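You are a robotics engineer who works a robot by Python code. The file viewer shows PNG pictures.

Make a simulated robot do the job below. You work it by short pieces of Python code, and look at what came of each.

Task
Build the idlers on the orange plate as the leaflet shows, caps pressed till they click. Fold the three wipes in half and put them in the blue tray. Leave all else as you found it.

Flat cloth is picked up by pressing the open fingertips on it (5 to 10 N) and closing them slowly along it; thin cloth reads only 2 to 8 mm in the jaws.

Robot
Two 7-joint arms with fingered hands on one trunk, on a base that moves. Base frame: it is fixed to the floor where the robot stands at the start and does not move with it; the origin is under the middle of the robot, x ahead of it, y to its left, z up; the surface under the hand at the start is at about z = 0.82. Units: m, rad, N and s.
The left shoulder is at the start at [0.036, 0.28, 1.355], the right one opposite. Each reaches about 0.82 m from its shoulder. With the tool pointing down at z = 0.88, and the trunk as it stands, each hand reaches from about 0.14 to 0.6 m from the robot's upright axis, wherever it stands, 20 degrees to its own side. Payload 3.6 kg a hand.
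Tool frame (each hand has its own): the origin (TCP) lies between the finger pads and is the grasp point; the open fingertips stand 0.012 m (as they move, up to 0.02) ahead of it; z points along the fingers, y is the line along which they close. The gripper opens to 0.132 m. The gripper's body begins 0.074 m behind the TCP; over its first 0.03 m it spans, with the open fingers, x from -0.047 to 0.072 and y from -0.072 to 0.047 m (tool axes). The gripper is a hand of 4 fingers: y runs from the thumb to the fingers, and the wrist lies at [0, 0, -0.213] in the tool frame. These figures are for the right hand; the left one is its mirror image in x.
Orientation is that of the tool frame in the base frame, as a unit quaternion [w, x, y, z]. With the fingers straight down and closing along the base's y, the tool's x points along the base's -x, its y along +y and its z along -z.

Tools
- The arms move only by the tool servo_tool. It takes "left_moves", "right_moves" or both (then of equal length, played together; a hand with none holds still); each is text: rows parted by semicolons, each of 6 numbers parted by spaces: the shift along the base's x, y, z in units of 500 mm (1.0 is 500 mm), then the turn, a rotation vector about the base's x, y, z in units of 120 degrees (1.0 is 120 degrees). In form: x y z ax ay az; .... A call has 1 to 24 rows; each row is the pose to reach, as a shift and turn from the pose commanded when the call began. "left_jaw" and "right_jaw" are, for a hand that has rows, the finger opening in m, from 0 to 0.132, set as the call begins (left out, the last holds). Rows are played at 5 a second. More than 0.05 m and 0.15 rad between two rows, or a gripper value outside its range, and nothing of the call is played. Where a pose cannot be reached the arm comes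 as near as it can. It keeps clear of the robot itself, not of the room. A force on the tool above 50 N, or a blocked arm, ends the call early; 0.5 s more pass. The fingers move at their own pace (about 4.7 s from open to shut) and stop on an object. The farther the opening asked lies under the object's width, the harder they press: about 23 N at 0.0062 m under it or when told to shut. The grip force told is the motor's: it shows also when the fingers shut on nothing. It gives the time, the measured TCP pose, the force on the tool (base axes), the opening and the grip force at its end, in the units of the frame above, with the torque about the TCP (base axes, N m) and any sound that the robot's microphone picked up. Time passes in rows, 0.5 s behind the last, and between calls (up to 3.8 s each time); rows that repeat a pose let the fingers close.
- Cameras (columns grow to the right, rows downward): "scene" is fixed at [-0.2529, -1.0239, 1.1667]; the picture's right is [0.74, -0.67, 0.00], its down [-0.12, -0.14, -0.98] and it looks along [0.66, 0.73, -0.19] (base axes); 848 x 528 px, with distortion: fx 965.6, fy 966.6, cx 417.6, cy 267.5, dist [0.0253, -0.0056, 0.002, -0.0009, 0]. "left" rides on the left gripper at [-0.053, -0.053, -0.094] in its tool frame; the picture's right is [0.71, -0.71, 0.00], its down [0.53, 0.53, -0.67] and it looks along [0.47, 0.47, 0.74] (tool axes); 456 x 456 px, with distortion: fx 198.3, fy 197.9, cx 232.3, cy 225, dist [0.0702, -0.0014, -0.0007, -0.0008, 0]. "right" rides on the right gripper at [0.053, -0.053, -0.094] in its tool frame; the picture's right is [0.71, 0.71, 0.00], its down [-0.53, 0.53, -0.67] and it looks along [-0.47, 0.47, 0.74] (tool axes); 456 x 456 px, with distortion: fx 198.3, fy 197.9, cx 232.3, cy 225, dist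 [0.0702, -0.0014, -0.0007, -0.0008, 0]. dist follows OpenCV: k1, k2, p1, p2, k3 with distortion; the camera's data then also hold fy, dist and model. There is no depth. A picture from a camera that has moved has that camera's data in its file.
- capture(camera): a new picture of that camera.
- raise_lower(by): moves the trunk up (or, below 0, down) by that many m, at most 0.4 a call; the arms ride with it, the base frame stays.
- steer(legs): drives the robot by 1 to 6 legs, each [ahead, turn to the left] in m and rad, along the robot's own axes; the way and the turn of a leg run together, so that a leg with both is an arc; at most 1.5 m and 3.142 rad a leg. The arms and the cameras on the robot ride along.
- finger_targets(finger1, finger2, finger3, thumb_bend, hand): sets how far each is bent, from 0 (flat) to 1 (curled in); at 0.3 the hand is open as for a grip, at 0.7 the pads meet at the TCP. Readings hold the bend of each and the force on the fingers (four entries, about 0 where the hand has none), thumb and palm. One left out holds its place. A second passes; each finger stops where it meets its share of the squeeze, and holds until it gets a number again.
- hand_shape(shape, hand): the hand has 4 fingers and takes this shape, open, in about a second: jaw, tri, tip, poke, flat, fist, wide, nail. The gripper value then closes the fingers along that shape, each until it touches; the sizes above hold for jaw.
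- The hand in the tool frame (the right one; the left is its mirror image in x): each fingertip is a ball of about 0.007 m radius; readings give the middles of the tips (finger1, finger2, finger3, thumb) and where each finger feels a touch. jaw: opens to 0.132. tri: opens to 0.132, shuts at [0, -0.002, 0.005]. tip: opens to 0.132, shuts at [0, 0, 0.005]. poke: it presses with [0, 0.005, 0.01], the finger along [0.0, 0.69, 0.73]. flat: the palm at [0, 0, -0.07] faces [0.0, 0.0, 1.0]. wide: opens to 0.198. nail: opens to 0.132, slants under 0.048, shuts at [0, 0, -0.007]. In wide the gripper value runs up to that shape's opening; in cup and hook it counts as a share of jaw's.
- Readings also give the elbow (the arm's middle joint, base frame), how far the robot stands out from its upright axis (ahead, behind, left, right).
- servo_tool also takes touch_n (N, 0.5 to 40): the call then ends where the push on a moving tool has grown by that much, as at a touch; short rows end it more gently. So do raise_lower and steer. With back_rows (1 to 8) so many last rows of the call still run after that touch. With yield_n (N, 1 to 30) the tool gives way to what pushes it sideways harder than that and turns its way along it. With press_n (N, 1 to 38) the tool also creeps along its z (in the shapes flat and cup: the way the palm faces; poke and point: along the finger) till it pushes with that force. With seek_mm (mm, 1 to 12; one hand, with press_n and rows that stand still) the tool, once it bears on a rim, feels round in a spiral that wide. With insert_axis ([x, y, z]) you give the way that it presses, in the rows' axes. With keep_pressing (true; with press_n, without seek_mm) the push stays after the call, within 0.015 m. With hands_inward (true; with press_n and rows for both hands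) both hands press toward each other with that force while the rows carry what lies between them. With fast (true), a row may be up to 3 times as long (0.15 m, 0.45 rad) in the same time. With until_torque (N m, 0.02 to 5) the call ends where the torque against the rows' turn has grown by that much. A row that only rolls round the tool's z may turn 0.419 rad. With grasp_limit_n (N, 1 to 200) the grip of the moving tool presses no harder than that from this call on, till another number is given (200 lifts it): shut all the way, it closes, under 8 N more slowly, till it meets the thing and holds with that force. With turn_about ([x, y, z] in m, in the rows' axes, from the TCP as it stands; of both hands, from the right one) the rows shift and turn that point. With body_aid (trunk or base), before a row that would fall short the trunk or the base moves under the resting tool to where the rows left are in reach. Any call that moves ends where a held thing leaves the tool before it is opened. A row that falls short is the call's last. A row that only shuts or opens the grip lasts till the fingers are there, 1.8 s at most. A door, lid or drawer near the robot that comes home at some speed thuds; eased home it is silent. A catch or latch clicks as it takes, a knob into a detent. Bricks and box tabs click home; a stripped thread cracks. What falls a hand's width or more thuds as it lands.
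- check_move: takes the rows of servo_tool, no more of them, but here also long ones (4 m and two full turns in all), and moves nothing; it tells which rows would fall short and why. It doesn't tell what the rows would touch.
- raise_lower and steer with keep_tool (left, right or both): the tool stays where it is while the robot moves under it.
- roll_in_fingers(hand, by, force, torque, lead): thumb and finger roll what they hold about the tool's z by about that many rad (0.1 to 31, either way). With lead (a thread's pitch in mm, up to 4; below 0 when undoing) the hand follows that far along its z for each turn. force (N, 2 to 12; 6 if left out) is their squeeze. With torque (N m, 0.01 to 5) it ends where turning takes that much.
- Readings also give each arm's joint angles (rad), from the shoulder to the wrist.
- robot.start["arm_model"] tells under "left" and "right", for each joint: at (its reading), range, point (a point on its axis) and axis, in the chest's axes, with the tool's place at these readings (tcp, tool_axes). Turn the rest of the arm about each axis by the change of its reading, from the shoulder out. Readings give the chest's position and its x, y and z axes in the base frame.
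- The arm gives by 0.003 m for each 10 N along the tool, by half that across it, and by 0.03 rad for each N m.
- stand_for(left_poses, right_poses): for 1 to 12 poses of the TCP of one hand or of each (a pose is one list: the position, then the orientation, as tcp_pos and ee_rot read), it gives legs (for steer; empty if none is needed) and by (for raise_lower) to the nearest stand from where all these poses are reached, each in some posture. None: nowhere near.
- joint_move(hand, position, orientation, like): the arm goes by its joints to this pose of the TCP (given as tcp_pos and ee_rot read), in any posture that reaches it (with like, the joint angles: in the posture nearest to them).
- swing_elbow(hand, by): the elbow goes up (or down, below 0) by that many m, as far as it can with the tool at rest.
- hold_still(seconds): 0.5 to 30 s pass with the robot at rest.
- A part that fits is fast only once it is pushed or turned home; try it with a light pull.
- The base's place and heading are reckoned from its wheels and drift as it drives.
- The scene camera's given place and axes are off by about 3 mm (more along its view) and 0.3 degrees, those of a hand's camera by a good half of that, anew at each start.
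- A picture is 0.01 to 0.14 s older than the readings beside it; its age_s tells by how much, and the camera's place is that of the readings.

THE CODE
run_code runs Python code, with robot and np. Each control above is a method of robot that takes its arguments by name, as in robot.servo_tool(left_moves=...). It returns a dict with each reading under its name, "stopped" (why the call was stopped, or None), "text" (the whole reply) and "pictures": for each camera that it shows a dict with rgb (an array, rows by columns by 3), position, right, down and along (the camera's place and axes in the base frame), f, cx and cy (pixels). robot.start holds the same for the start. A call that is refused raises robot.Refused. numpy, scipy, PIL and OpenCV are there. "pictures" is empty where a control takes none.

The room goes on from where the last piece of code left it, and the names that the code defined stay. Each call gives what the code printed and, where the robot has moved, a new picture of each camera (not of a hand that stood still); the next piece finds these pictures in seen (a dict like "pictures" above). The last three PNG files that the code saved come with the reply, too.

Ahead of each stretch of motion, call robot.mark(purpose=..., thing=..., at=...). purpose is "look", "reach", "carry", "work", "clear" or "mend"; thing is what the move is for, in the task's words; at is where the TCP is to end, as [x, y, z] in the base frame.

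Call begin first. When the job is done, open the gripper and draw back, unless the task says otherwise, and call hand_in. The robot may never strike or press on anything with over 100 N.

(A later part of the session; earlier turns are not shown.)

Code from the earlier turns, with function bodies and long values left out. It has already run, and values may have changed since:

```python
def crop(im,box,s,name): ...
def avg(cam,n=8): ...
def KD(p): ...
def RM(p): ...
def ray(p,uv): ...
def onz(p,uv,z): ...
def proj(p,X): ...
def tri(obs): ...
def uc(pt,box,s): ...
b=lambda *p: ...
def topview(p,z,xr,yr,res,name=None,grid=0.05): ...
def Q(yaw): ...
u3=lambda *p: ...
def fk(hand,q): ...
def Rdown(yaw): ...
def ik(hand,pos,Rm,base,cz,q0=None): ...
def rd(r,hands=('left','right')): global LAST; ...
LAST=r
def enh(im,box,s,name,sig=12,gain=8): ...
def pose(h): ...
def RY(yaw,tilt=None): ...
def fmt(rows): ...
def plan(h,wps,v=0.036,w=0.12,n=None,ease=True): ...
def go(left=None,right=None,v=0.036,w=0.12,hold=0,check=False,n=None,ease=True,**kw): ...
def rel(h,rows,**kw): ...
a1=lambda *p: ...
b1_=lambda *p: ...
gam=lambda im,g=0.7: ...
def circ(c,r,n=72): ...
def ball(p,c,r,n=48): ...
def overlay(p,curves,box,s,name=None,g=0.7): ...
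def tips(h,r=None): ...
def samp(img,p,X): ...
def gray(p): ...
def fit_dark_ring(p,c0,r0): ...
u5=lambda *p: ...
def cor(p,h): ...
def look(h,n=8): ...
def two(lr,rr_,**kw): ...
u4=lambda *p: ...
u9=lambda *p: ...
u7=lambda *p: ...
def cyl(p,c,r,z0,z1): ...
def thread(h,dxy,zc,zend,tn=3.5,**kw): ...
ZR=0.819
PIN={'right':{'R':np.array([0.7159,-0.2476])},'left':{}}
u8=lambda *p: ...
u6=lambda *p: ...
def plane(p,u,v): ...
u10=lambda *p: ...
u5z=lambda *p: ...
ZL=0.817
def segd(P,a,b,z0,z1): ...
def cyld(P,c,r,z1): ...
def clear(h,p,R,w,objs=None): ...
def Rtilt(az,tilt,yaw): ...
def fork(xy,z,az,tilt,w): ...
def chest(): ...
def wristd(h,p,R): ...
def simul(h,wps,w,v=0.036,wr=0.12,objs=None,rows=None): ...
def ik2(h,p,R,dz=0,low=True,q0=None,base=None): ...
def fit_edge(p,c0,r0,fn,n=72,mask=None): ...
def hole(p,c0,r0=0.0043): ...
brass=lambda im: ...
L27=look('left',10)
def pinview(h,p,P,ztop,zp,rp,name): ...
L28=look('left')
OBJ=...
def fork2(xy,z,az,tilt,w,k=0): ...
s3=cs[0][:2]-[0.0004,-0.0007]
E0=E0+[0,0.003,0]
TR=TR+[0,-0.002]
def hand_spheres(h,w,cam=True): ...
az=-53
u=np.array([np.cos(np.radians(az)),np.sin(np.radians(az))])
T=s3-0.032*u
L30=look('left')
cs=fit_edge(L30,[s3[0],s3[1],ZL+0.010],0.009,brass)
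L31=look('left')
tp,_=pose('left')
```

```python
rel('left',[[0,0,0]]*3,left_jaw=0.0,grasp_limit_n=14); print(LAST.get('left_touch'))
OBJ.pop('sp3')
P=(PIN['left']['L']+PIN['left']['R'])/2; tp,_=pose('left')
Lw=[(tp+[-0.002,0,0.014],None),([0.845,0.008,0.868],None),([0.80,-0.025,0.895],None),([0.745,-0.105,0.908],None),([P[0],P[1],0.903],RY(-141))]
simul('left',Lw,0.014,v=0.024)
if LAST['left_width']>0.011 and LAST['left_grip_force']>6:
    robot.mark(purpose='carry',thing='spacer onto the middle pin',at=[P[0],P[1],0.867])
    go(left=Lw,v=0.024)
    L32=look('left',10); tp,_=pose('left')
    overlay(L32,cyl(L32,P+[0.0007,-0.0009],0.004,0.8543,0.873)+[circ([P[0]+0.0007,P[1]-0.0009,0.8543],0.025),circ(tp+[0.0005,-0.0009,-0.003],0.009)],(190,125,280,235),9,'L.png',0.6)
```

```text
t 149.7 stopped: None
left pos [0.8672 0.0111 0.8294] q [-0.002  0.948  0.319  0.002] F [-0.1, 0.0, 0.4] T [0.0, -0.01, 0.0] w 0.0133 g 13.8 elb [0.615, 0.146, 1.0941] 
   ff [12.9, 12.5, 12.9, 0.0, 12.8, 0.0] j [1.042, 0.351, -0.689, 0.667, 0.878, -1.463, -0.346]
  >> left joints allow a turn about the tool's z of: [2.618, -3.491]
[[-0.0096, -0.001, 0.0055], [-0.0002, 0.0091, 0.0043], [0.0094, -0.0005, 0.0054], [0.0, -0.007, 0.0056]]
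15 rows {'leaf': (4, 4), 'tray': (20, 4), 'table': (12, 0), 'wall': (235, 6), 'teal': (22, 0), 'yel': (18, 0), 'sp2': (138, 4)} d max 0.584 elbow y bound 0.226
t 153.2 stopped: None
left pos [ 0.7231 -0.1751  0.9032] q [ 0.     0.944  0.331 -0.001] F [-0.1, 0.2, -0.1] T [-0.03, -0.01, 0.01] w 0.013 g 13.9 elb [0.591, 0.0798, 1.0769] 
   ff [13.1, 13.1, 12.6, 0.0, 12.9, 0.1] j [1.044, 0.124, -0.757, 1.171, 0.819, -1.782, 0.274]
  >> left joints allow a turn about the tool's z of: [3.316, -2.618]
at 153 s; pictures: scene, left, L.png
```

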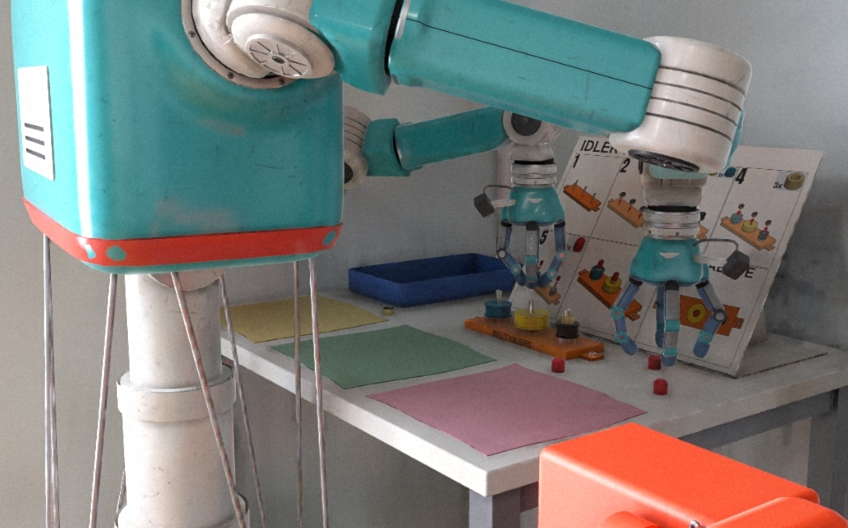

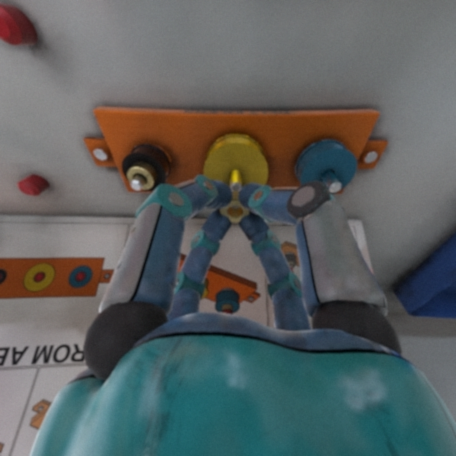

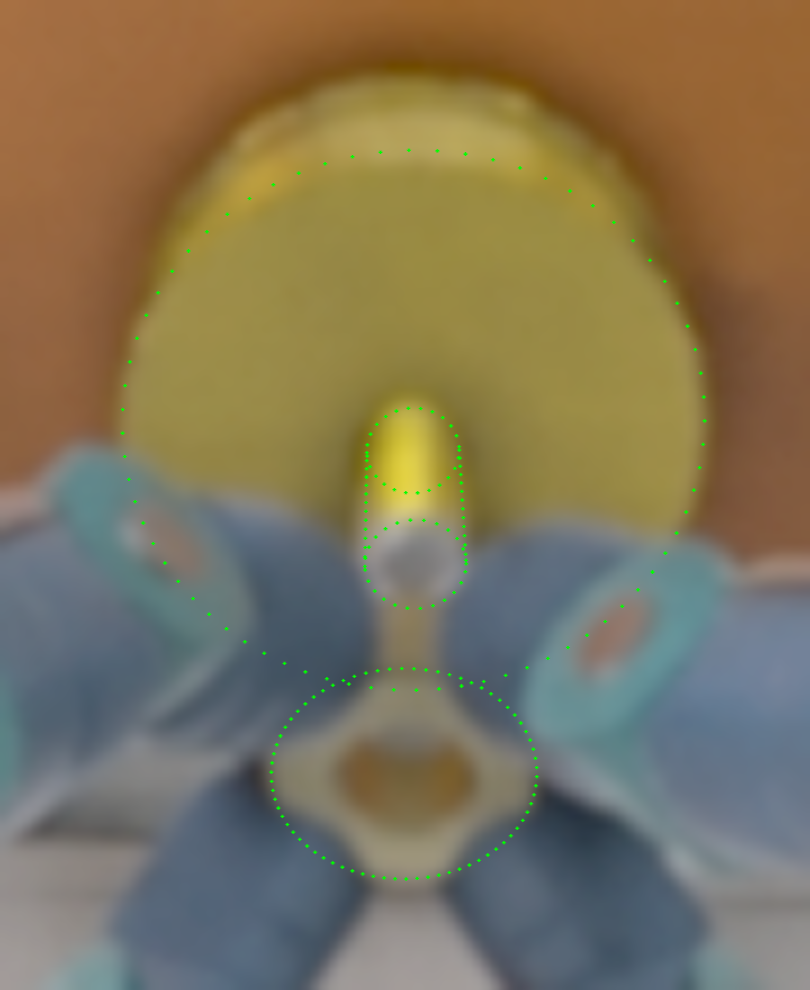

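```python
thread('left',(-0.0003,0.0007),0.8855,0.8665)
L33=look('left'); overlay(L33,[],(190,160,280,260),7,'L.png',0.6);
s2=np.array([0.6712,0.0693])
for dz in (0.05,0.07,0.09):
    print(dz,ik2('left',[s2[0],s2[1],0.85],RY(-141),dz),'\n   ',ik2('left',[0.731,-0.104,0.866],RY(-141),dz)['d'],ik2('left',[0.69,0.02,0.875],RY(-141),dz)['el'])
print(clear('left',np.r_[s2,0.8298],RY(-141),0.027,{}),clear('left',np.r_[s2,0.8298],RY(-158),0.027,{}),clear('left',np.r_[s2,0.8298],RY(-125),0.027,{}))
```

```text
t 156.7 stopped: stopped in row 15 (left hand): the force on the tool changed by as much as was asked; the commanded pose now lies on the row's line, as far along as the tool got
left pos [ 0.7225 -0.1737  0.8671] q [ 0.     0.944  0.331 -0.001] F [0.3, -0.8, 0.1] T [-0.01, 0.0, 0.0] w 0.013 g 13.8 elb [0.5832, 0.0799, 1.0638] 
   ff [13.5, 14.7, 12.5, 0.0, 13.4, 0.0] j [1.0, 0.108, -0.789, 1.114, 0.785, -1.702, 0.244]
  >> left joints allow a turn about the tool's z of: [3.316, -2.618] | stopped in row 15 (left hand): the force on the tool changed by as much as was asked; the commanded pose now lies on the row's line, as far along as the tool got
0.05 {'err': 0.0, 'el': array([0.391, 0.041, 0.998]), 'd': 0.42, 'q': array([ 0.3 , -0.4 ,  0.39,  1.8 , -0.48, -1.89, -1.04])} 
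    0.527 [0.463 0.172 0.991]
0.07 {'err': 0.0, 'el': array([0.387, 0.043, 1.016]), 'd': 0.43, 'q': array([ 0.29, -0.4 ,  0.41,  1.75, -0.47, -1.82, -1.03])} 
    0.535 [0.407 0.033 1.027]
0.09 {'err': 0.0, 'el': array([0.384, 0.044, 1.035]), 'd': 0.442, 'q': array([ 0.28, -0.4 ,  0.42,  1.69, -0.46, -1.76, -1.02])} 
    0.543 [0.404 0.034 1.045]
{'leaf': (128, 4), 'tray': (-3, 4), 'table': (1, 0), 'wall': (197, 6)} {'leaf': (134, 4), 'tray': (-8, 4), 'table': (1, 0), 'wall': (197, 6)} {'leaf': (126, 4), 'tray': (6, 4), 'table': (1, 0), 'wall': (197, 6)}
at 157 s; pictures: scene, left, L.png
```

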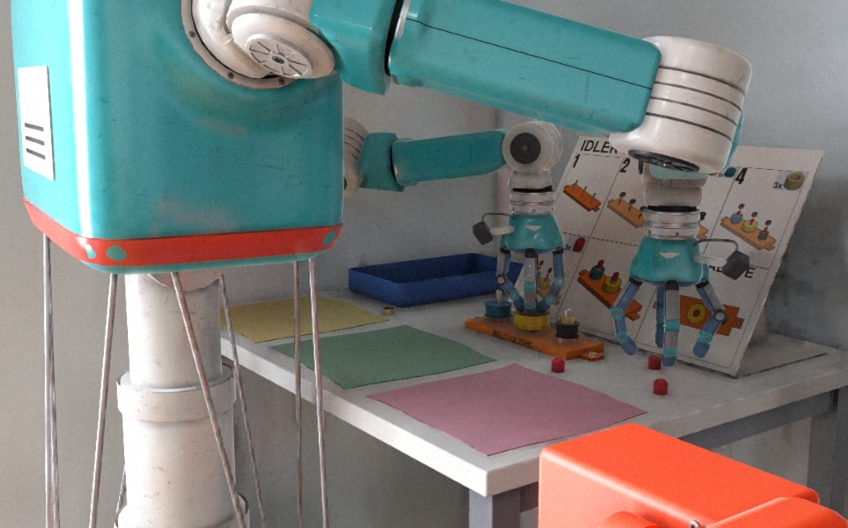

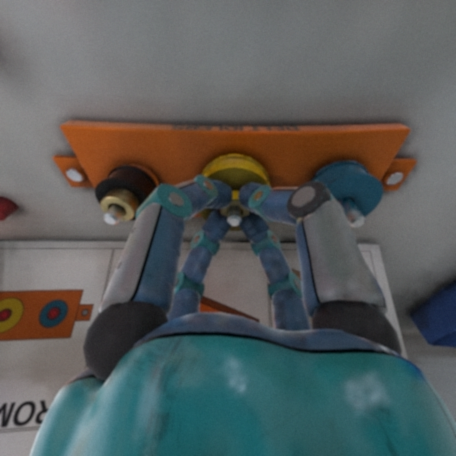

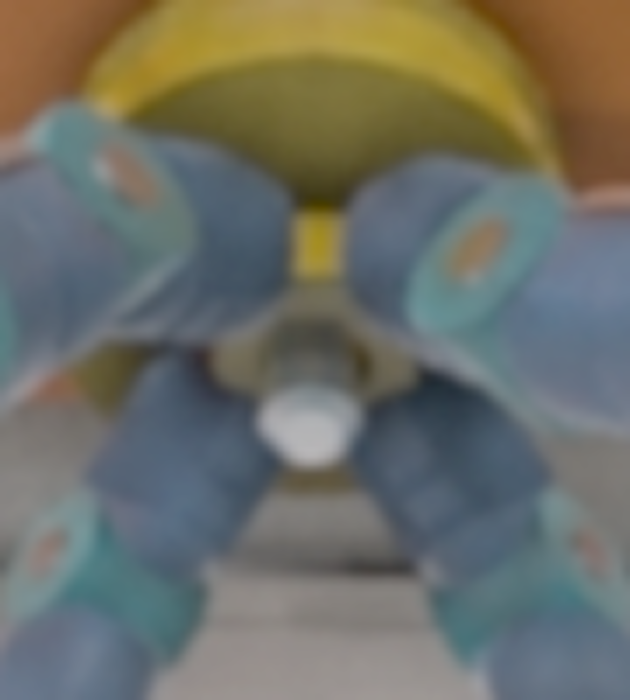

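```python
PIN['left']['M']=np.array([0.7226,-0.174])
robot.mark(purpose='clear',thing='spacer',at=[0.7225,-0.174,0.895])
rel('left',[[0,0,0]],left_jaw=0.026)
robot.mark(purpose='reach',thing='last spacer',at=[s2[0],s2[1],0.83])
tp,_=pose('left')
go(left=[(tp+[0,0,0.018],None),(tp+[-0.018,0.004,0.031],None),([0.678,-0.11,0.89],RY(-135))],v=0.022)
r=robot.raise_lower(by=0.085,keep_tool='both'); rd(r); print(r['chest position'])
r=robot.swing_elbow(hand='left',by=-0.09); rd(r,['left'])
print(ik2('left',[s2[0],s2[1],0.846],RY(-127),low=False))
```

```text
t 157.9 stopped: None
left pos [ 0.7225 -0.1734  0.8672] q [ 0.     0.944  0.331 -0.001] F [-0.1, 0.1, 0.3] T [0.0, -0.02, 0.0] w 0.0259 g 0.0 elb [0.5829, 0.0809, 1.064] 
   ff [0.1, 0.1, 0.1, 0.0, 0.1, 0.0] j [1.0, 0.108, -0.789, 1.115, 0.785, -1.703, 0.244]
  >> left joints allow a turn about the tool's z of: [3.316, -2.618]
t 159.8 stopped: None
left pos [ 0.6775 -0.1105  0.8891] q [0.    0.924 0.384 0.001] F [-0.4, -0.1, 0.1] T [0.03, -0.03, -0.01] w 0.0263 g 0.2 elb [0.596, 0.164, 1.058] 
   ff [0.1, 0.1, 0.1, 0.0, 0.0, 0.0] j [0.922, 0.37, -0.901, 1.59, 0.958, -1.789, 0.585]
  >> left joints allow a turn about the tool's z of: [3.665, -2.618]
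t 161.8 stopped: None
left pos [ 0.6782 -0.1104  0.8888] q [-0.001  0.924  0.383  0.001] F [-0.2, 0.0, 0.1] T [0.01, -0.02, 0.0] w 0.0263 g 0.1 elb [0.574, 0.1601, 1.117] 
   ff [0.0, 0.1, 0.1, 0.1, 0.0, 0.1] j [0.831, 0.319, -0.995, 1.408, 0.859, -1.592, 0.497]
right pos [ 0.6559 -0.4359  0.8742] q [ 0.    -0.333  0.943 -0.001] F [-0.2, 0.4, 0.5] T [-0.06, -0.01, 0.01] w 0.0605 g 0.1 elb [0.4179, -0.5668, 1.192] 
   ff [0.0, 0.1, 0.0, 0.0, 0.0, 0.0] j [0.979, 0.709, -1.29, 1.339, -1.902, 1.239, 1.501]
[0.2339, -0.092, 1.3054]
t 163.1 stopped: None
left pos [ 0.6781 -0.1105  0.89  ] q [ 0.004  0.924  0.382 -0.001] F [-0.2, -0.1, 0.2] T [0.02, -0.02, 0.0] w 0.0263 g 0.1 elb [0.4841, 0.1001, 1.0501] 
   ff [0.0, 0.0, 0.0, 0.0, 0.0, 0.0] j [0.539, -0.03, -0.436, 1.401, 0.234, -1.852, 0.063]
  >> left hand out of reach, approached as far as the arm can: row 1
{'err': 0.0, 'el': array([0.428, 0.22 , 1.017]), 'd': 0.444, 'q': array([ 0.22,  0.25, -0.26,  1.68,  0.31, -1.81, -0.06])}
at 163 s; pictures: scene, left
```

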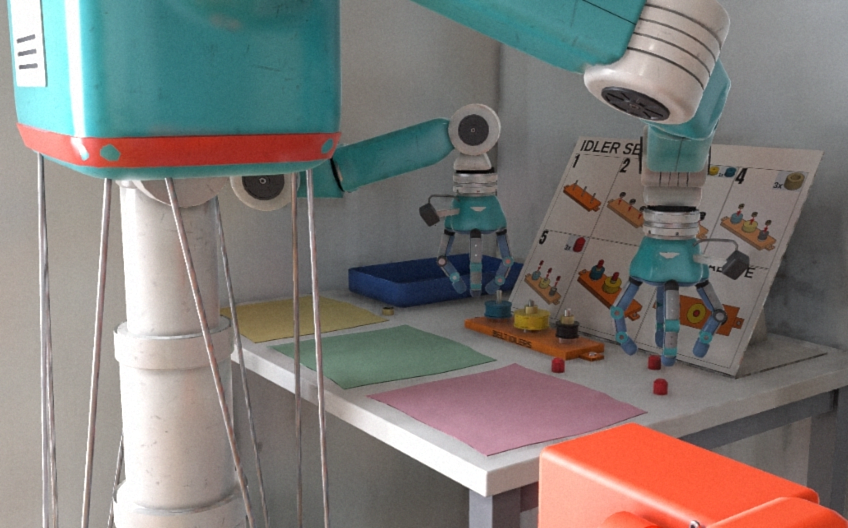

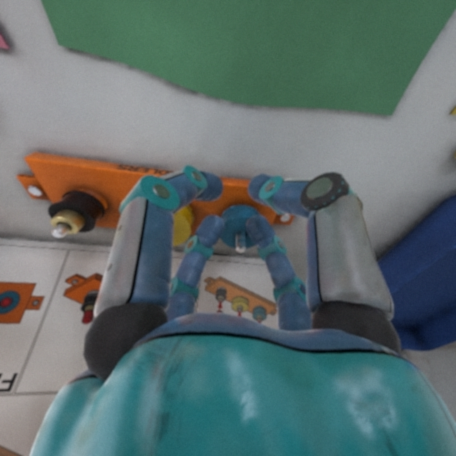

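```python
go(left=[([0.673,-0.03,0.872],RY(-130)),([0.671,0.04,0.858],RY(-127))],v=0.04)
L34=look('left'); cs=fit_edge(L34,[s2[0],s2[1],ZL+0.010],0.009,brass); print(cs)
overlay(L34,[circ(cs[0],cs[1]),[np.r_[TR[0],z] for z in np.linspace(ZL,0.855,10)]],(160,90,400,300),4,'L.png',0.55);
```

```text
t 164.6 stopped: None
left pos [0.6706 0.0408 0.8575] q [-0.001  0.893  0.449  0.   ] F [-0.2, 0.0, 0.3] T [0.01, -0.02, 0.01] w 0.0263 g 0.1 elb [0.4382, 0.2049, 1.018] 
   ff [0.1, 0.1, 0.0, 0.1, 0.1, 0.0] j [0.265, 0.215, -0.305, 1.688, 0.297, -1.855, 0.005]
  >> left joints allow a turn about the tool's z of: [3.665, -1.571]
(array([0.6667, 0.0647, 0.827 ]), np.float64(0.003165255757117856), np.float64(17.044443147652675))
at 165 s; pictures: scene, left, L.png
```

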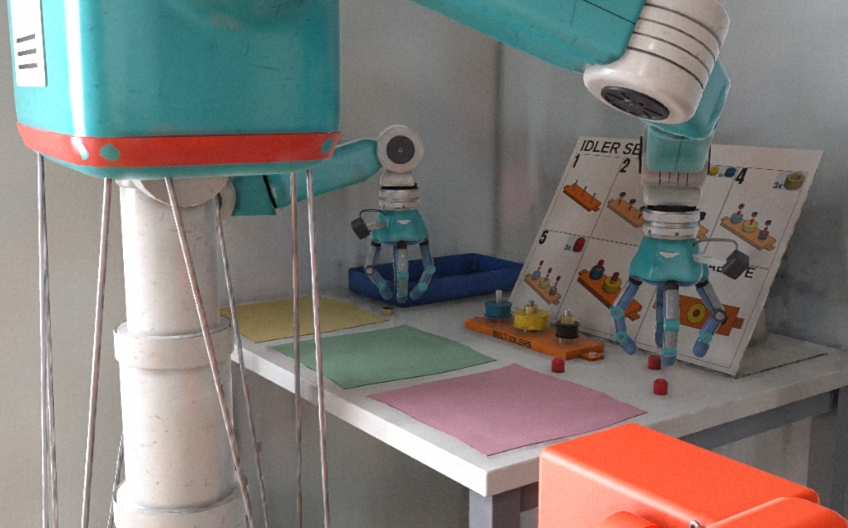

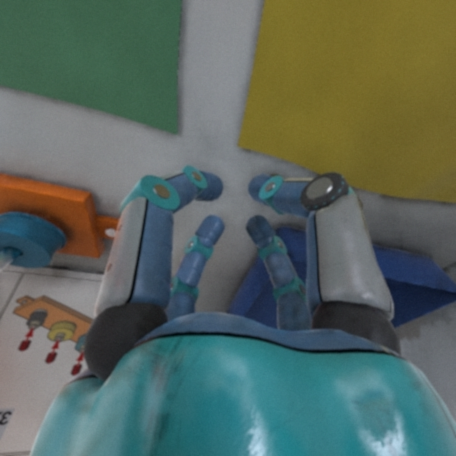

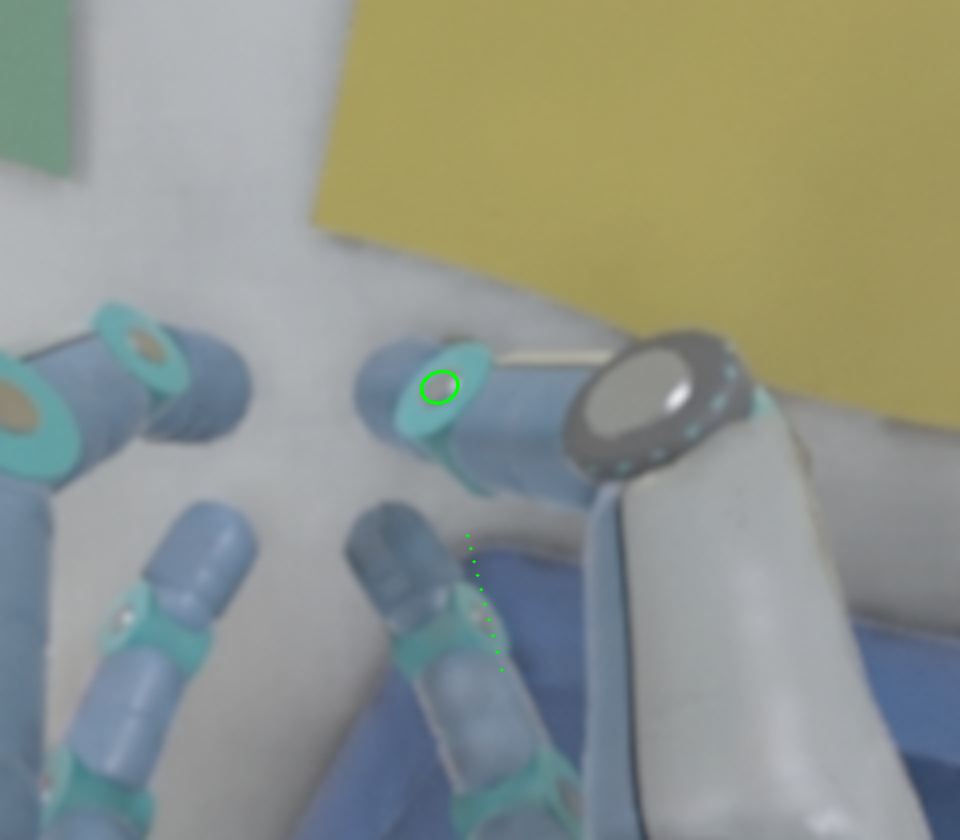

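```python
go(left=[([s2[0]-0.0005,s2[1]-0.003,0.852],None),([s2[0]-0.0005,s2[1],0.845],None)],n=4)
L35=look('left'); cs=fit_edge(L35,[s2[0],s2[1],ZL+0.010],0.009,brass); print(cs)
overlay(L35,[circ(cs[0],cs[1])],(180,135,320,275),6,'L.png',0.55);
```

```text
t 165.8 stopped: None
left pos [0.6714 0.0688 0.8452] q [-0.001  0.894  0.449  0.   ] F [-0.2, 0.1, 0.2] T [0.0, -0.02, 0.01] w 0.0263 g 0.0 elb [0.43, 0.223, 1.017] 
   ff [0.0, 0.0, 0.0, 0.0, 0.0, 0.0] j [0.225, 0.262, -0.278, 1.688, 0.321, -1.815, -0.038]
  >> left joints allow a turn about the tool's z of: [3.665, -1.745]
(array([0.6692, 0.0682, 0.827 ]), np.float64(0.009179798424102258), np.float64(11.575121978554227))
at 166 s; pictures: scene, left, L.png
```

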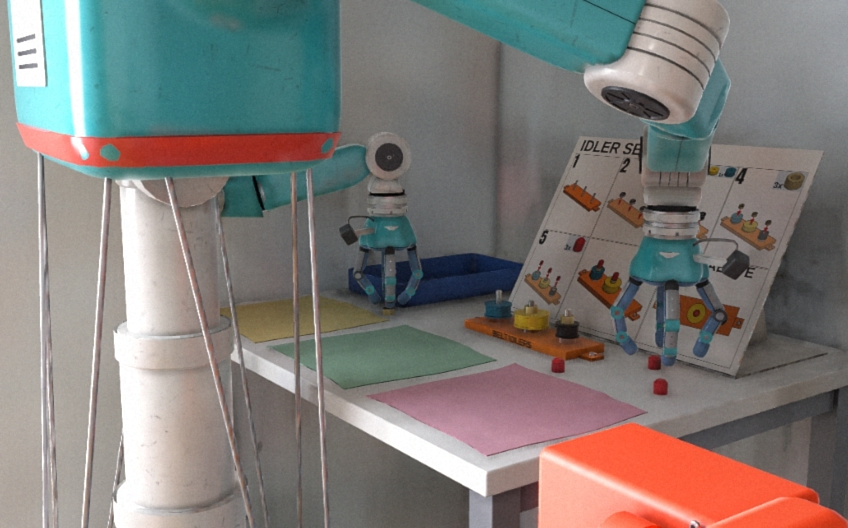

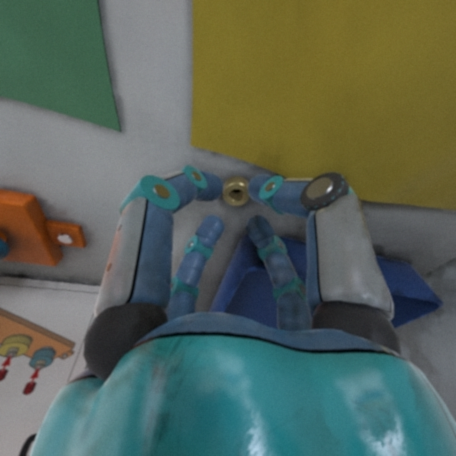

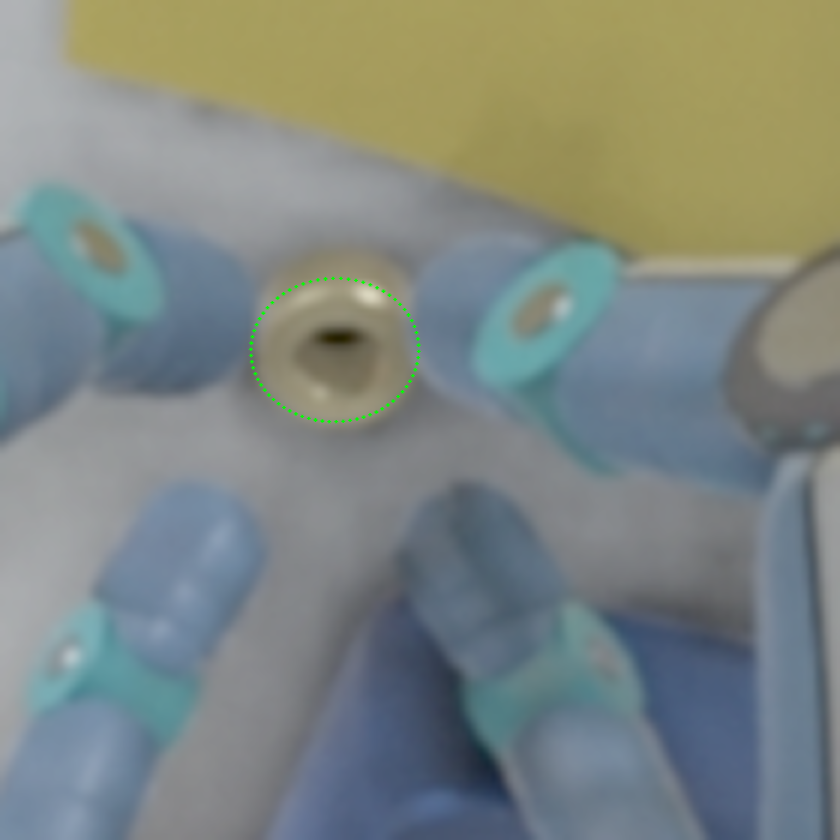

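```python
rel('left',[[-0.001,0,-0.004],[-0.0015,0,-0.009],[-0.0015,0,-0.013],[-0.0015,0,-0.0155]],touch_n=3)
rel('left',[[0,0,0]]*3,left_jaw=0.0,grasp_limit_n=14); print(LAST.get('left_touch'))
L36=look('left'); tp,_=pose('left')
overlay(L36,[circ(tp+[0.0006,-0.0007,-0.003],0.009)],(185,150,295,250),8,'L.png',0.6);
```

```text
t 167.3 stopped: None
left pos [0.6697 0.0686 0.83  ] q [-0.001  0.893  0.449  0.   ] F [-0.4, 0.1, 1.0] T [-0.01, -0.01, 0.01] w 0.0263 g 0.0 elb [0.4259, 0.2229, 1.016] 
   ff [0.0, 0.0, 0.0, 0.0, 0.0, 0.0] j [0.215, 0.257, -0.288, 1.648, 0.312, -1.768, -0.044]
  >> left joints allow a turn about the tool's z of: [3.665, -1.745]
t 168.6 stopped: None
left pos [0.6698 0.0685 0.8297] q [-0.001  0.893  0.449  0.   ] F [-0.2, 0.1, 0.2] T [-0.01, -0.01, 0.0] w 0.014 g 13.8 elb [0.4259, 0.2229, 1.016] 
   ff [12.0, 12.4, 12.1, 0.1, 12.0, 0.0] j [0.215, 0.257, -0.288, 1.648, 0.312, -1.766, -0.044]
  >> left joints allow a turn about the tool's z of: [3.665, -1.745]
[[-0.0081, -0.0005, 0.0045], [0.0003, 0.0076, 0.0051], [0.0091, 0.0001, 0.0051], [-0.0002, -0.0092, 0.0052]]
at 169 s; pictures: scene, left, L.png
```

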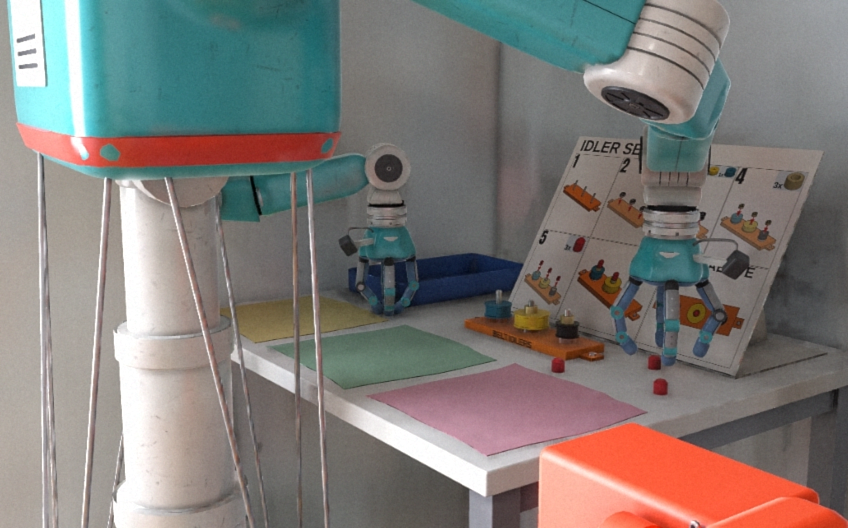

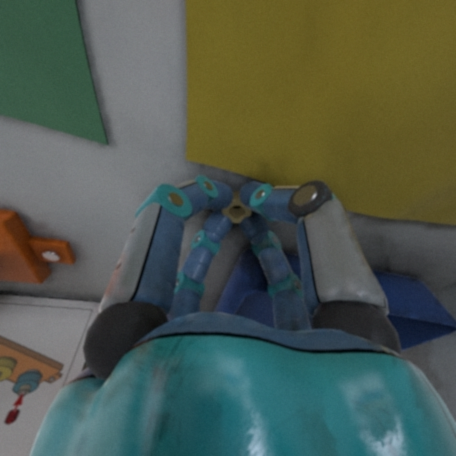

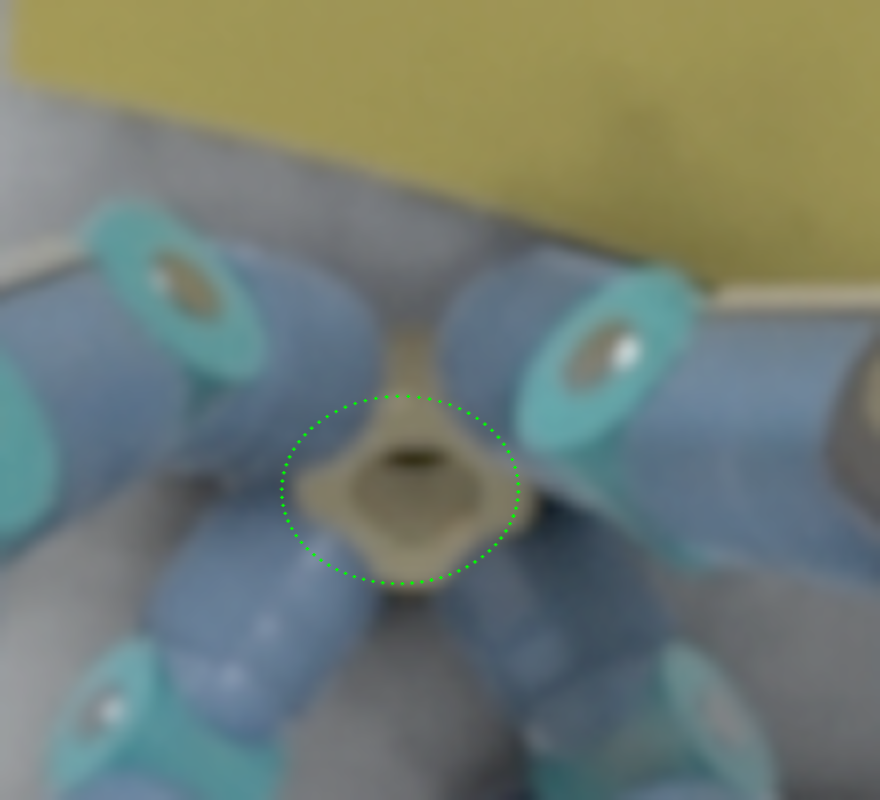

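```python
P=PIN['left']['L']; tp,_=pose('left')
robot.mark(purpose='carry',thing='spacer onto the left pin',at=[P[0],P[1],0.867])
go(left=[(tp+[-0.001,-0.003,0.013],None),([0.672,0.03,0.865],None),([0.705,-0.055,0.902],RY(-137)),([P[0]-0.001,P[1],0.903],RY(-141))],v=0.022)
L37=look('left',10); tp,_=pose('left')
overlay(L37,cyl(L37,P+[-0.0005,-0.0009],0.004,0.8543,0.873)+[circ([P[0]-0.0005,P[1]-0.0009,0.8543],0.019),circ(tp+[0.0006,0.0002,-0.003],0.009),circ(tp+[0.0006,0.0002,-0.003],0.0048,24)],(190,125,280,235),9,'L.png',0.6);
```

```text
t 171.5 stopped: None
left pos [ 0.7295 -0.1049  0.9033] q [0.001 0.943 0.332 0.   ] F [-0.3, 0.0, 0.0] T [0.0, -0.03, 0.0] w 0.014 g 13.8 elb [0.525, 0.098, 1.0799] 
   ff [12.0, 12.2, 12.0, 0.1, 12.0, 0.1] j [0.689, 0.019, -0.403, 1.225, 0.325, -1.796, -0.079]
  >> left joints allow a turn about the tool's z of: [3.316, -1.047]
at 171 s; pictures: scene, left, L.png
```

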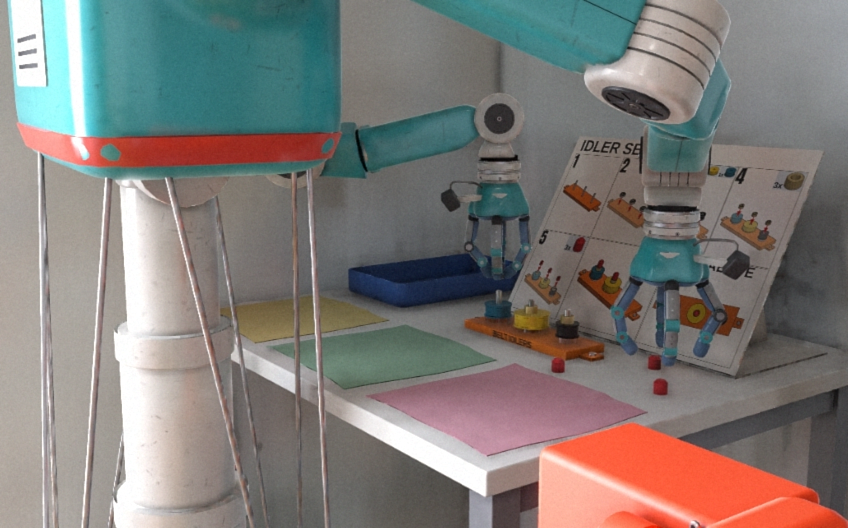

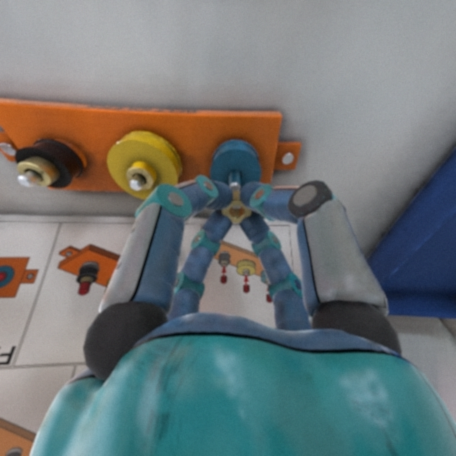

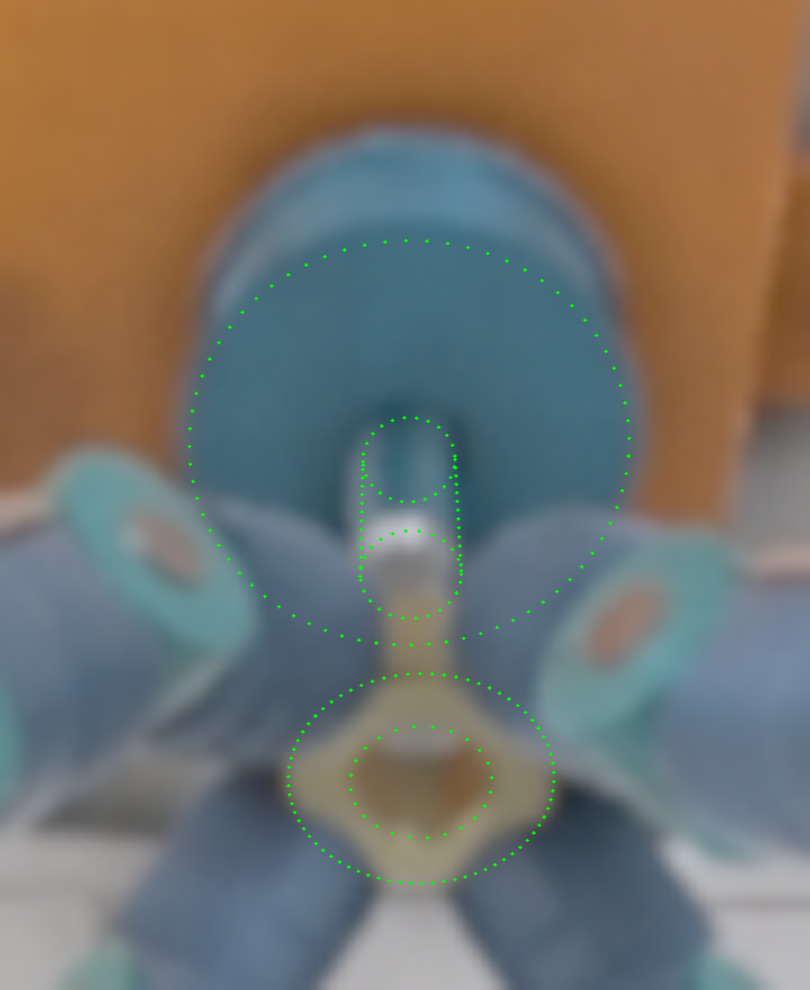

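```python
thread('left',(-0.0006,-0.0011),0.8858,0.8668)
L38=look('left'); overlay(L38,[],(190,160,280,260),7,'L.png',0.6);
R23=look('right'); red=lambda im:im[...,0]-0.5*(im[...,1]+im[...,2])
overlay(R23,[circ([0.6561,-0.4339,ZR],0.008),circ([0.6561,-0.4339,ZR+0.016],0.008)],(205,150,265,210),12,'R.png',0.6)
SC6=avg('scene',12); crop(gam(SC6['rgb']),(545,340,675,405),11,'a.png');
```

```text
t 175.2 stopped: stopped in row 15 (left hand): the force on the tool changed by as much as was asked; the commanded pose now lies on the row's line, as far along as the tool got
left pos [ 0.7293 -0.1052  0.8661] q [0.001 0.943 0.332 0.   ] F [0.1, -0.7, 2.2] T [0.02, -0.02, 0.0] w 0.014 g 13.9 elb [0.5191, 0.0959, 1.076] 
   ff [12.9, 13.4, 12.6, 0.1, 14.8, 0.0] j [0.674, 0.007, -0.421, 1.117, 0.311, -1.681, -0.098]
  >> left joints allow a turn about the tool's z of: [3.316, -1.222] | stopped in row 15 (left hand): the force on the tool changed by as much as was asked; the commanded pose now lies on the row's line, as far along as the tool got
at 175 s; pictures: scene, left, L.png, R.png, a.png
```

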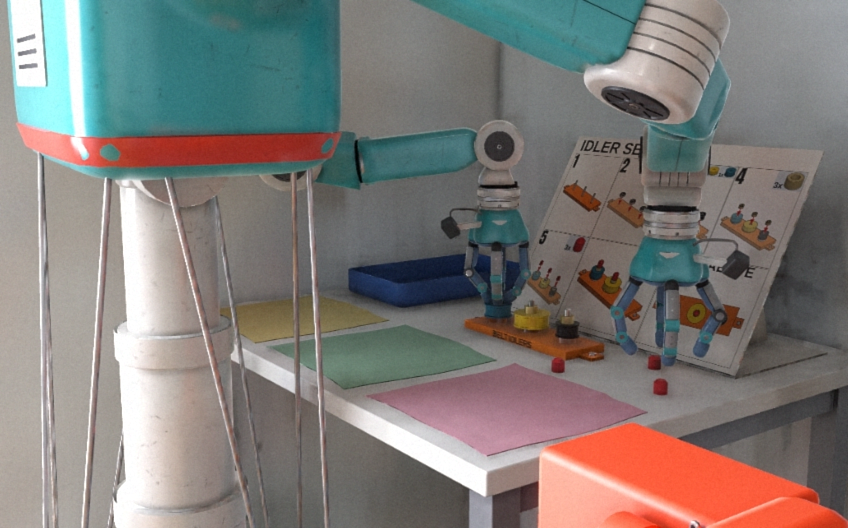

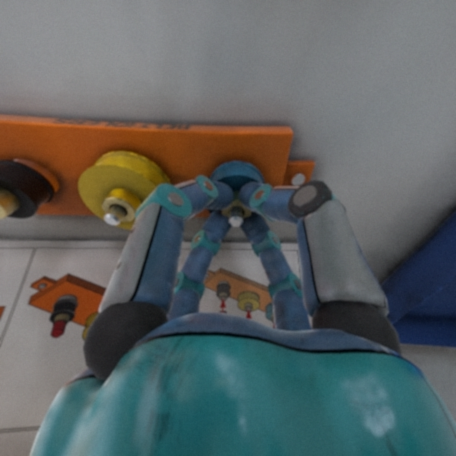

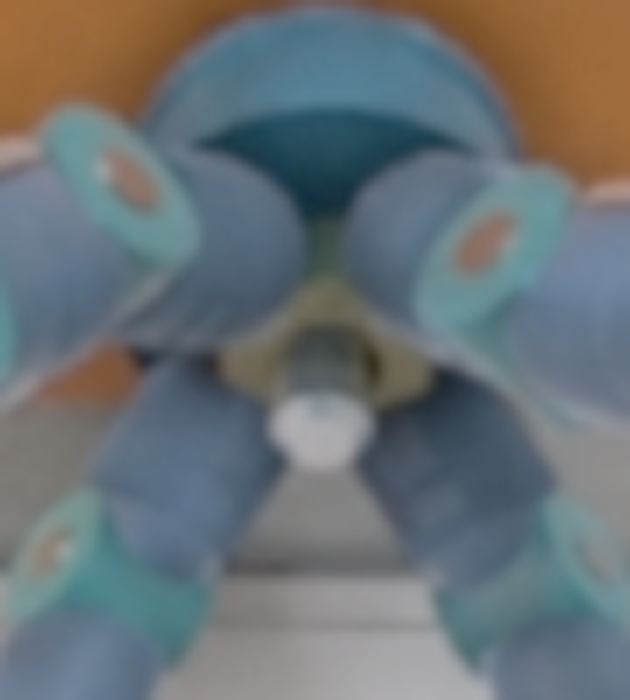

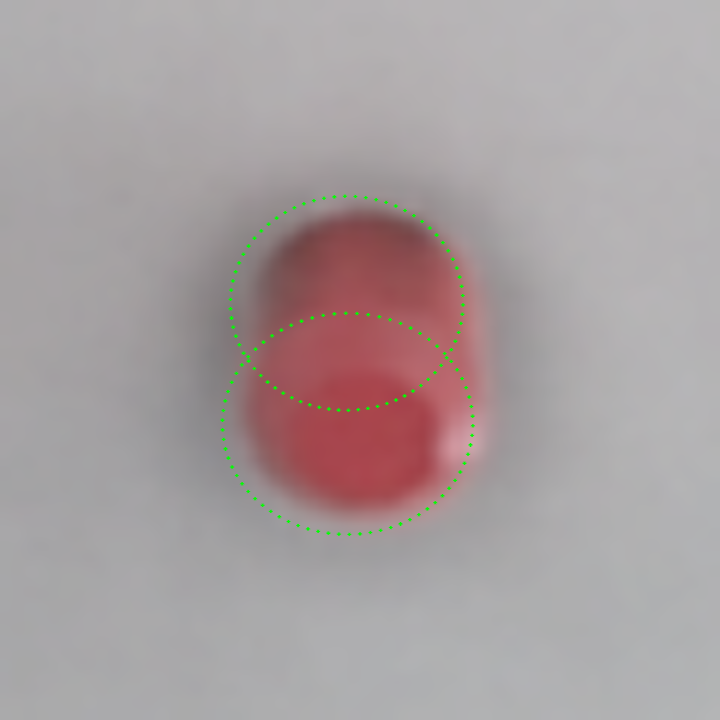

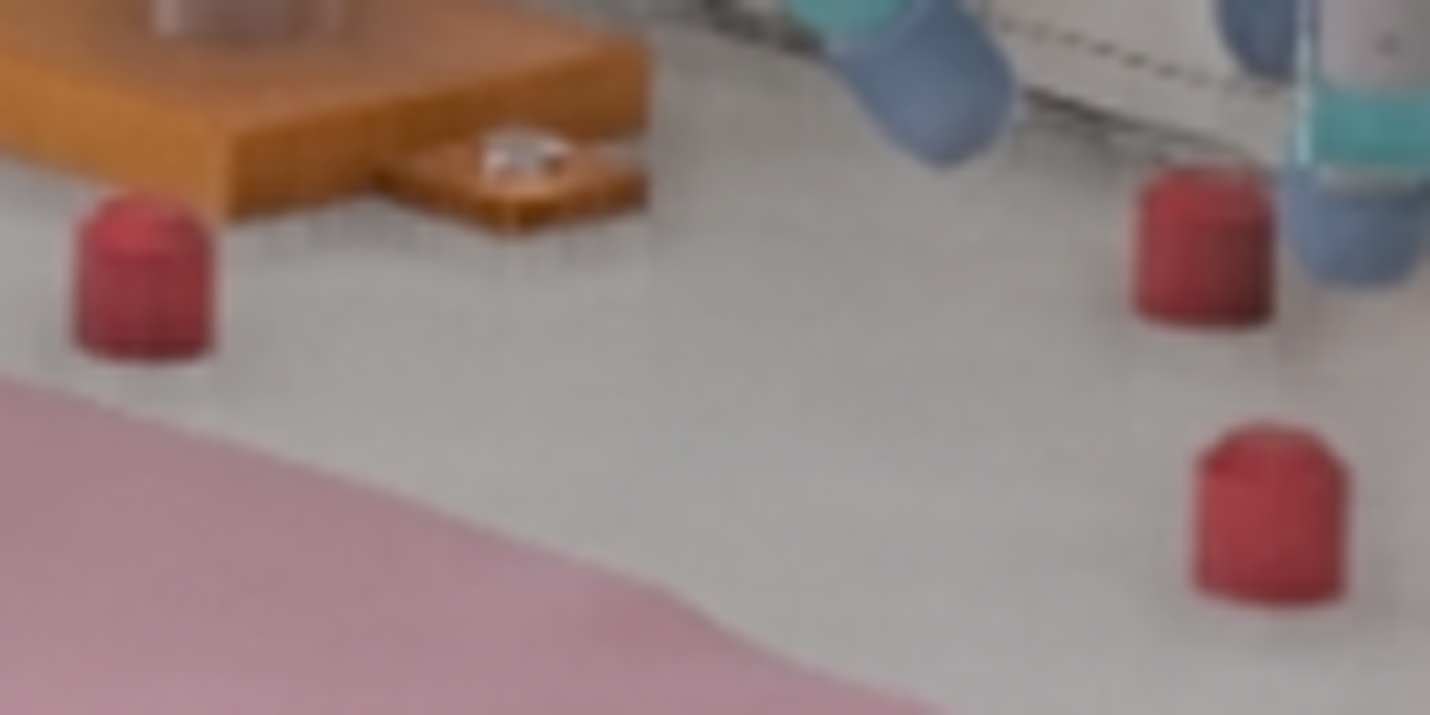

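```python
robot.mark(purpose='clear',thing='spacer',at=[0.729,-0.105,0.895])
rel('left',[[0,0,0]],left_jaw=0.027)
c1=onz(L27,(135,33),ZL+0.012); print('cap1',c1,onz(L28,(108,31),ZL+0.012))
tp,_=pose('left'); tq,_=pose('right')
Lw=[(tp+[0,0,0.02],None),(tp+[-0.018,-0.008,0.04],None),([0.655,-0.22,0.94],None),([0.633,-0.299,0.945],RY(-141))]
go(left=Lw,right=[(tq,None)],check=True);
```

```text
t 176.7 stopped: None
left pos [ 0.7293 -0.1054  0.8657] q [0.001 0.943 0.332 0.   ] F [-0.4, 0.2, 0.7] T [0.02, -0.02, 0.0] w 0.0284 g 0.1 elb [0.5191, 0.0959, 1.076] 
   ff [0.0, 0.0, 0.0, 0.0, 0.6, 0.1] j [0.674, 0.007, -0.421, 1.115, 0.311, -1.679, -0.096]
  >> left joints allow a turn about the tool's z of: [3.316, -1.222]
cap1 [ 0.6345 -0.2957  0.829 ] [ 0.6348 -0.2945  0.829 ]
10 rows: left hand would fall short: row 10 (row 10: the arm would meet the robot's body; short by 0.017 m and 0.0 rad; the last pose is in reach with the trunk moved by -0.1 m; with body_aid the robot looks for a place from which the rows are in reach)
left fingertips at the last pose, as now bent (base frame): [[0.616, -0.313, 0.939], [0.647, -0.316, 0.94], [0.651, -0.285, 0.94], [0.62, -0.283, 0.939]]
right fingertips at the last pose, as now bent (base frame): [[0.628, -0.459, 0.87], [0.633, -0.407, 0.87], [0.684, -0.414, 0.87], [0.679, -0.464, 0.87]]
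at 177 s; pictures: scene, left
```

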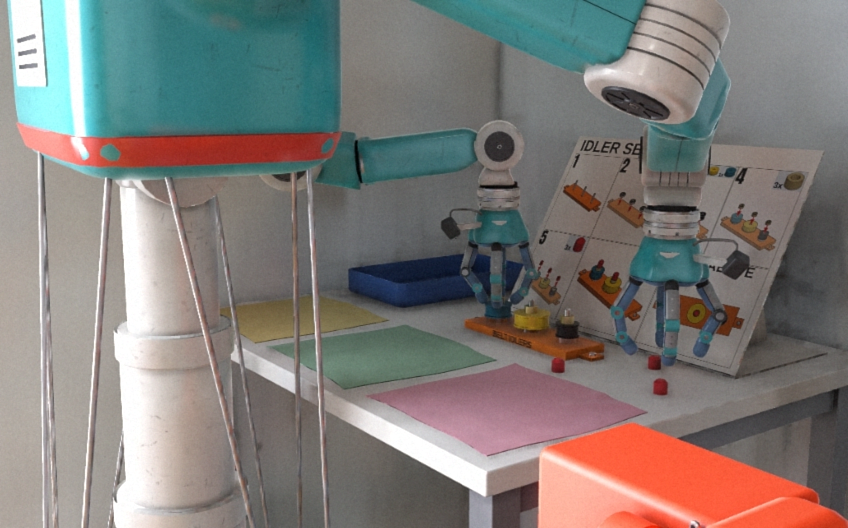

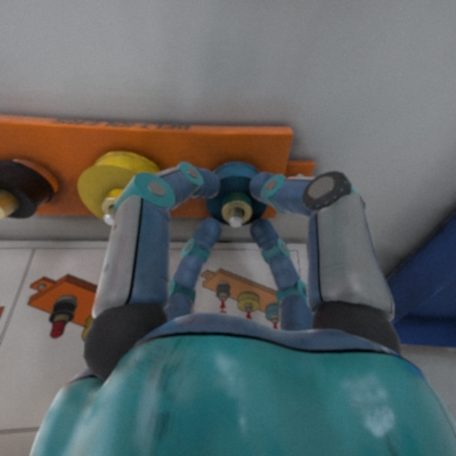

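```python
go(left=Lw,right=[(tq+[0.005,-0.05,0.02],None)],check=True);
```

```text
10 rows: left hand would fall short: row 10 (row 10: the arm would meet the robot's body; short by 0.017 m and 0.0 rad; the last pose is in reach with the trunk moved by -0.1 m; with body_aid the robot looks for a place from which the rows are in reach)
left fingertips at the last pose, as now bent (base frame): [[0.616, -0.313, 0.939], [0.647, -0.316, 0.94], [0.651, -0.285, 0.94], [0.62, -0.283, 0.939]]
right fingertips at the last pose, as now bent (base frame): [[0.633, -0.509, 0.89], [0.638, -0.457, 0.89], [0.689, -0.464, 0.89], [0.684, -0.514, 0.89]]
at 177 s; pictures: scene
```

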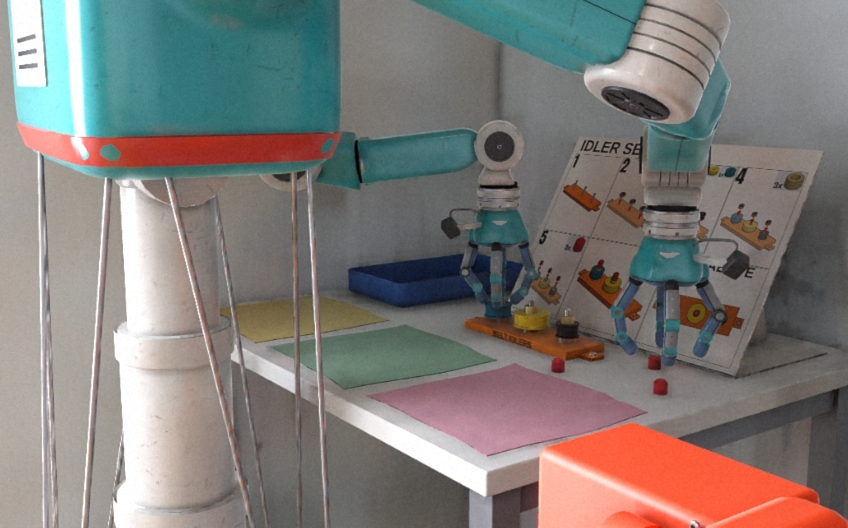

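```python
robot.mark(purpose='reach',thing='caps',at=[0.634,-0.296,0.832])
go(left=[(tp+[0,0,0.02],None),(tp+[-0.018,-0.008,0.045],None),([0.66,-0.18,0.965],None),([0.632,-0.235,0.975],RY(-141))],v=0.035)
r=robot.raise_lower(by=-0.105,keep_tool='right'); rd(r); print(r['chest position'])
c3=np.array([0.655,-0.4352])
go(left=[([0.634,-0.295,0.858],None),([0.634,-0.295,0.831],None)],right=[([c3[0],c3[1],0.858],None),([c3[0],c3[1],0.833],None)],check=True);
```

```text
t 180.2 stopped: None
left pos [ 0.6325 -0.2348  0.9752] q [-0.003  0.942  0.335  0.001] F [-0.1, 0.0, 0.0] T [0.01, -0.02, 0.01] w 0.0277 g 0.1 elb [0.5921, 0.0509, 1.1889] 
   ff [0.0, 0.0, 0.0, 0.1, 0.0, 0.0] j [1.168, 0.077, -1.119, 1.25, 1.075, -1.63, 0.634]
  >> left joints allow a turn about the tool's z of: [3.665, -2.618]
t 182.2 stopped: None
left pos [ 0.6323 -0.2349  0.8708] q [-0.003  0.943  0.334  0.   ] F [-0.1, 0.0, 0.3] T [0.01, -0.01, 0.0] w 0.0277 g 0.0 elb [0.572, 0.0448, 1.0501] 
   ff [0.1, 0.0, 0.0, 0.0, 0.0, 0.1] j [1.051, 0.005, -0.932, 1.26, 0.86, -1.768, 0.548]
right pos [ 0.6559 -0.4365  0.8754] q [ 0.001 -0.333  0.943 -0.001] F [-0.2, 0.2, 0.4] T [-0.03, -0.01, 0.0] w 0.0605 g 0.0 elb [0.4179, -0.5949, 1.139] 
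   ff [0.0, 0.0, 0.0, 0.0, 0.0, 0.1] j [1.107, 0.857, -1.206, 1.573, -1.796, 1.421, 1.587]
[0.2363, -0.0928, 1.1999]
4 rows: left hand would fall short: row 3, 4 (row 3: the arm would meet the robot's body; short by 0.007 m and 0.0 rad; the last pose is in reach with the trunk moved by -0.1 m; with body_aid the robot looks for a place from which the rows are in reach)
left fingertips at the last pose, as now bent (base frame): [[0.617, -0.308, 0.825], [0.647, -0.311, 0.825], [0.65, -0.282, 0.825], [0.621, -0.28, 0.826]]
right fingertips at the last pose, as now bent (base frame): [[0.627, -0.457, 0.827], [0.632, -0.406, 0.827], [0.683, -0.412, 0.828], [0.678, -0.463, 0.828]]
at 182 s; pictures: scene, left
```

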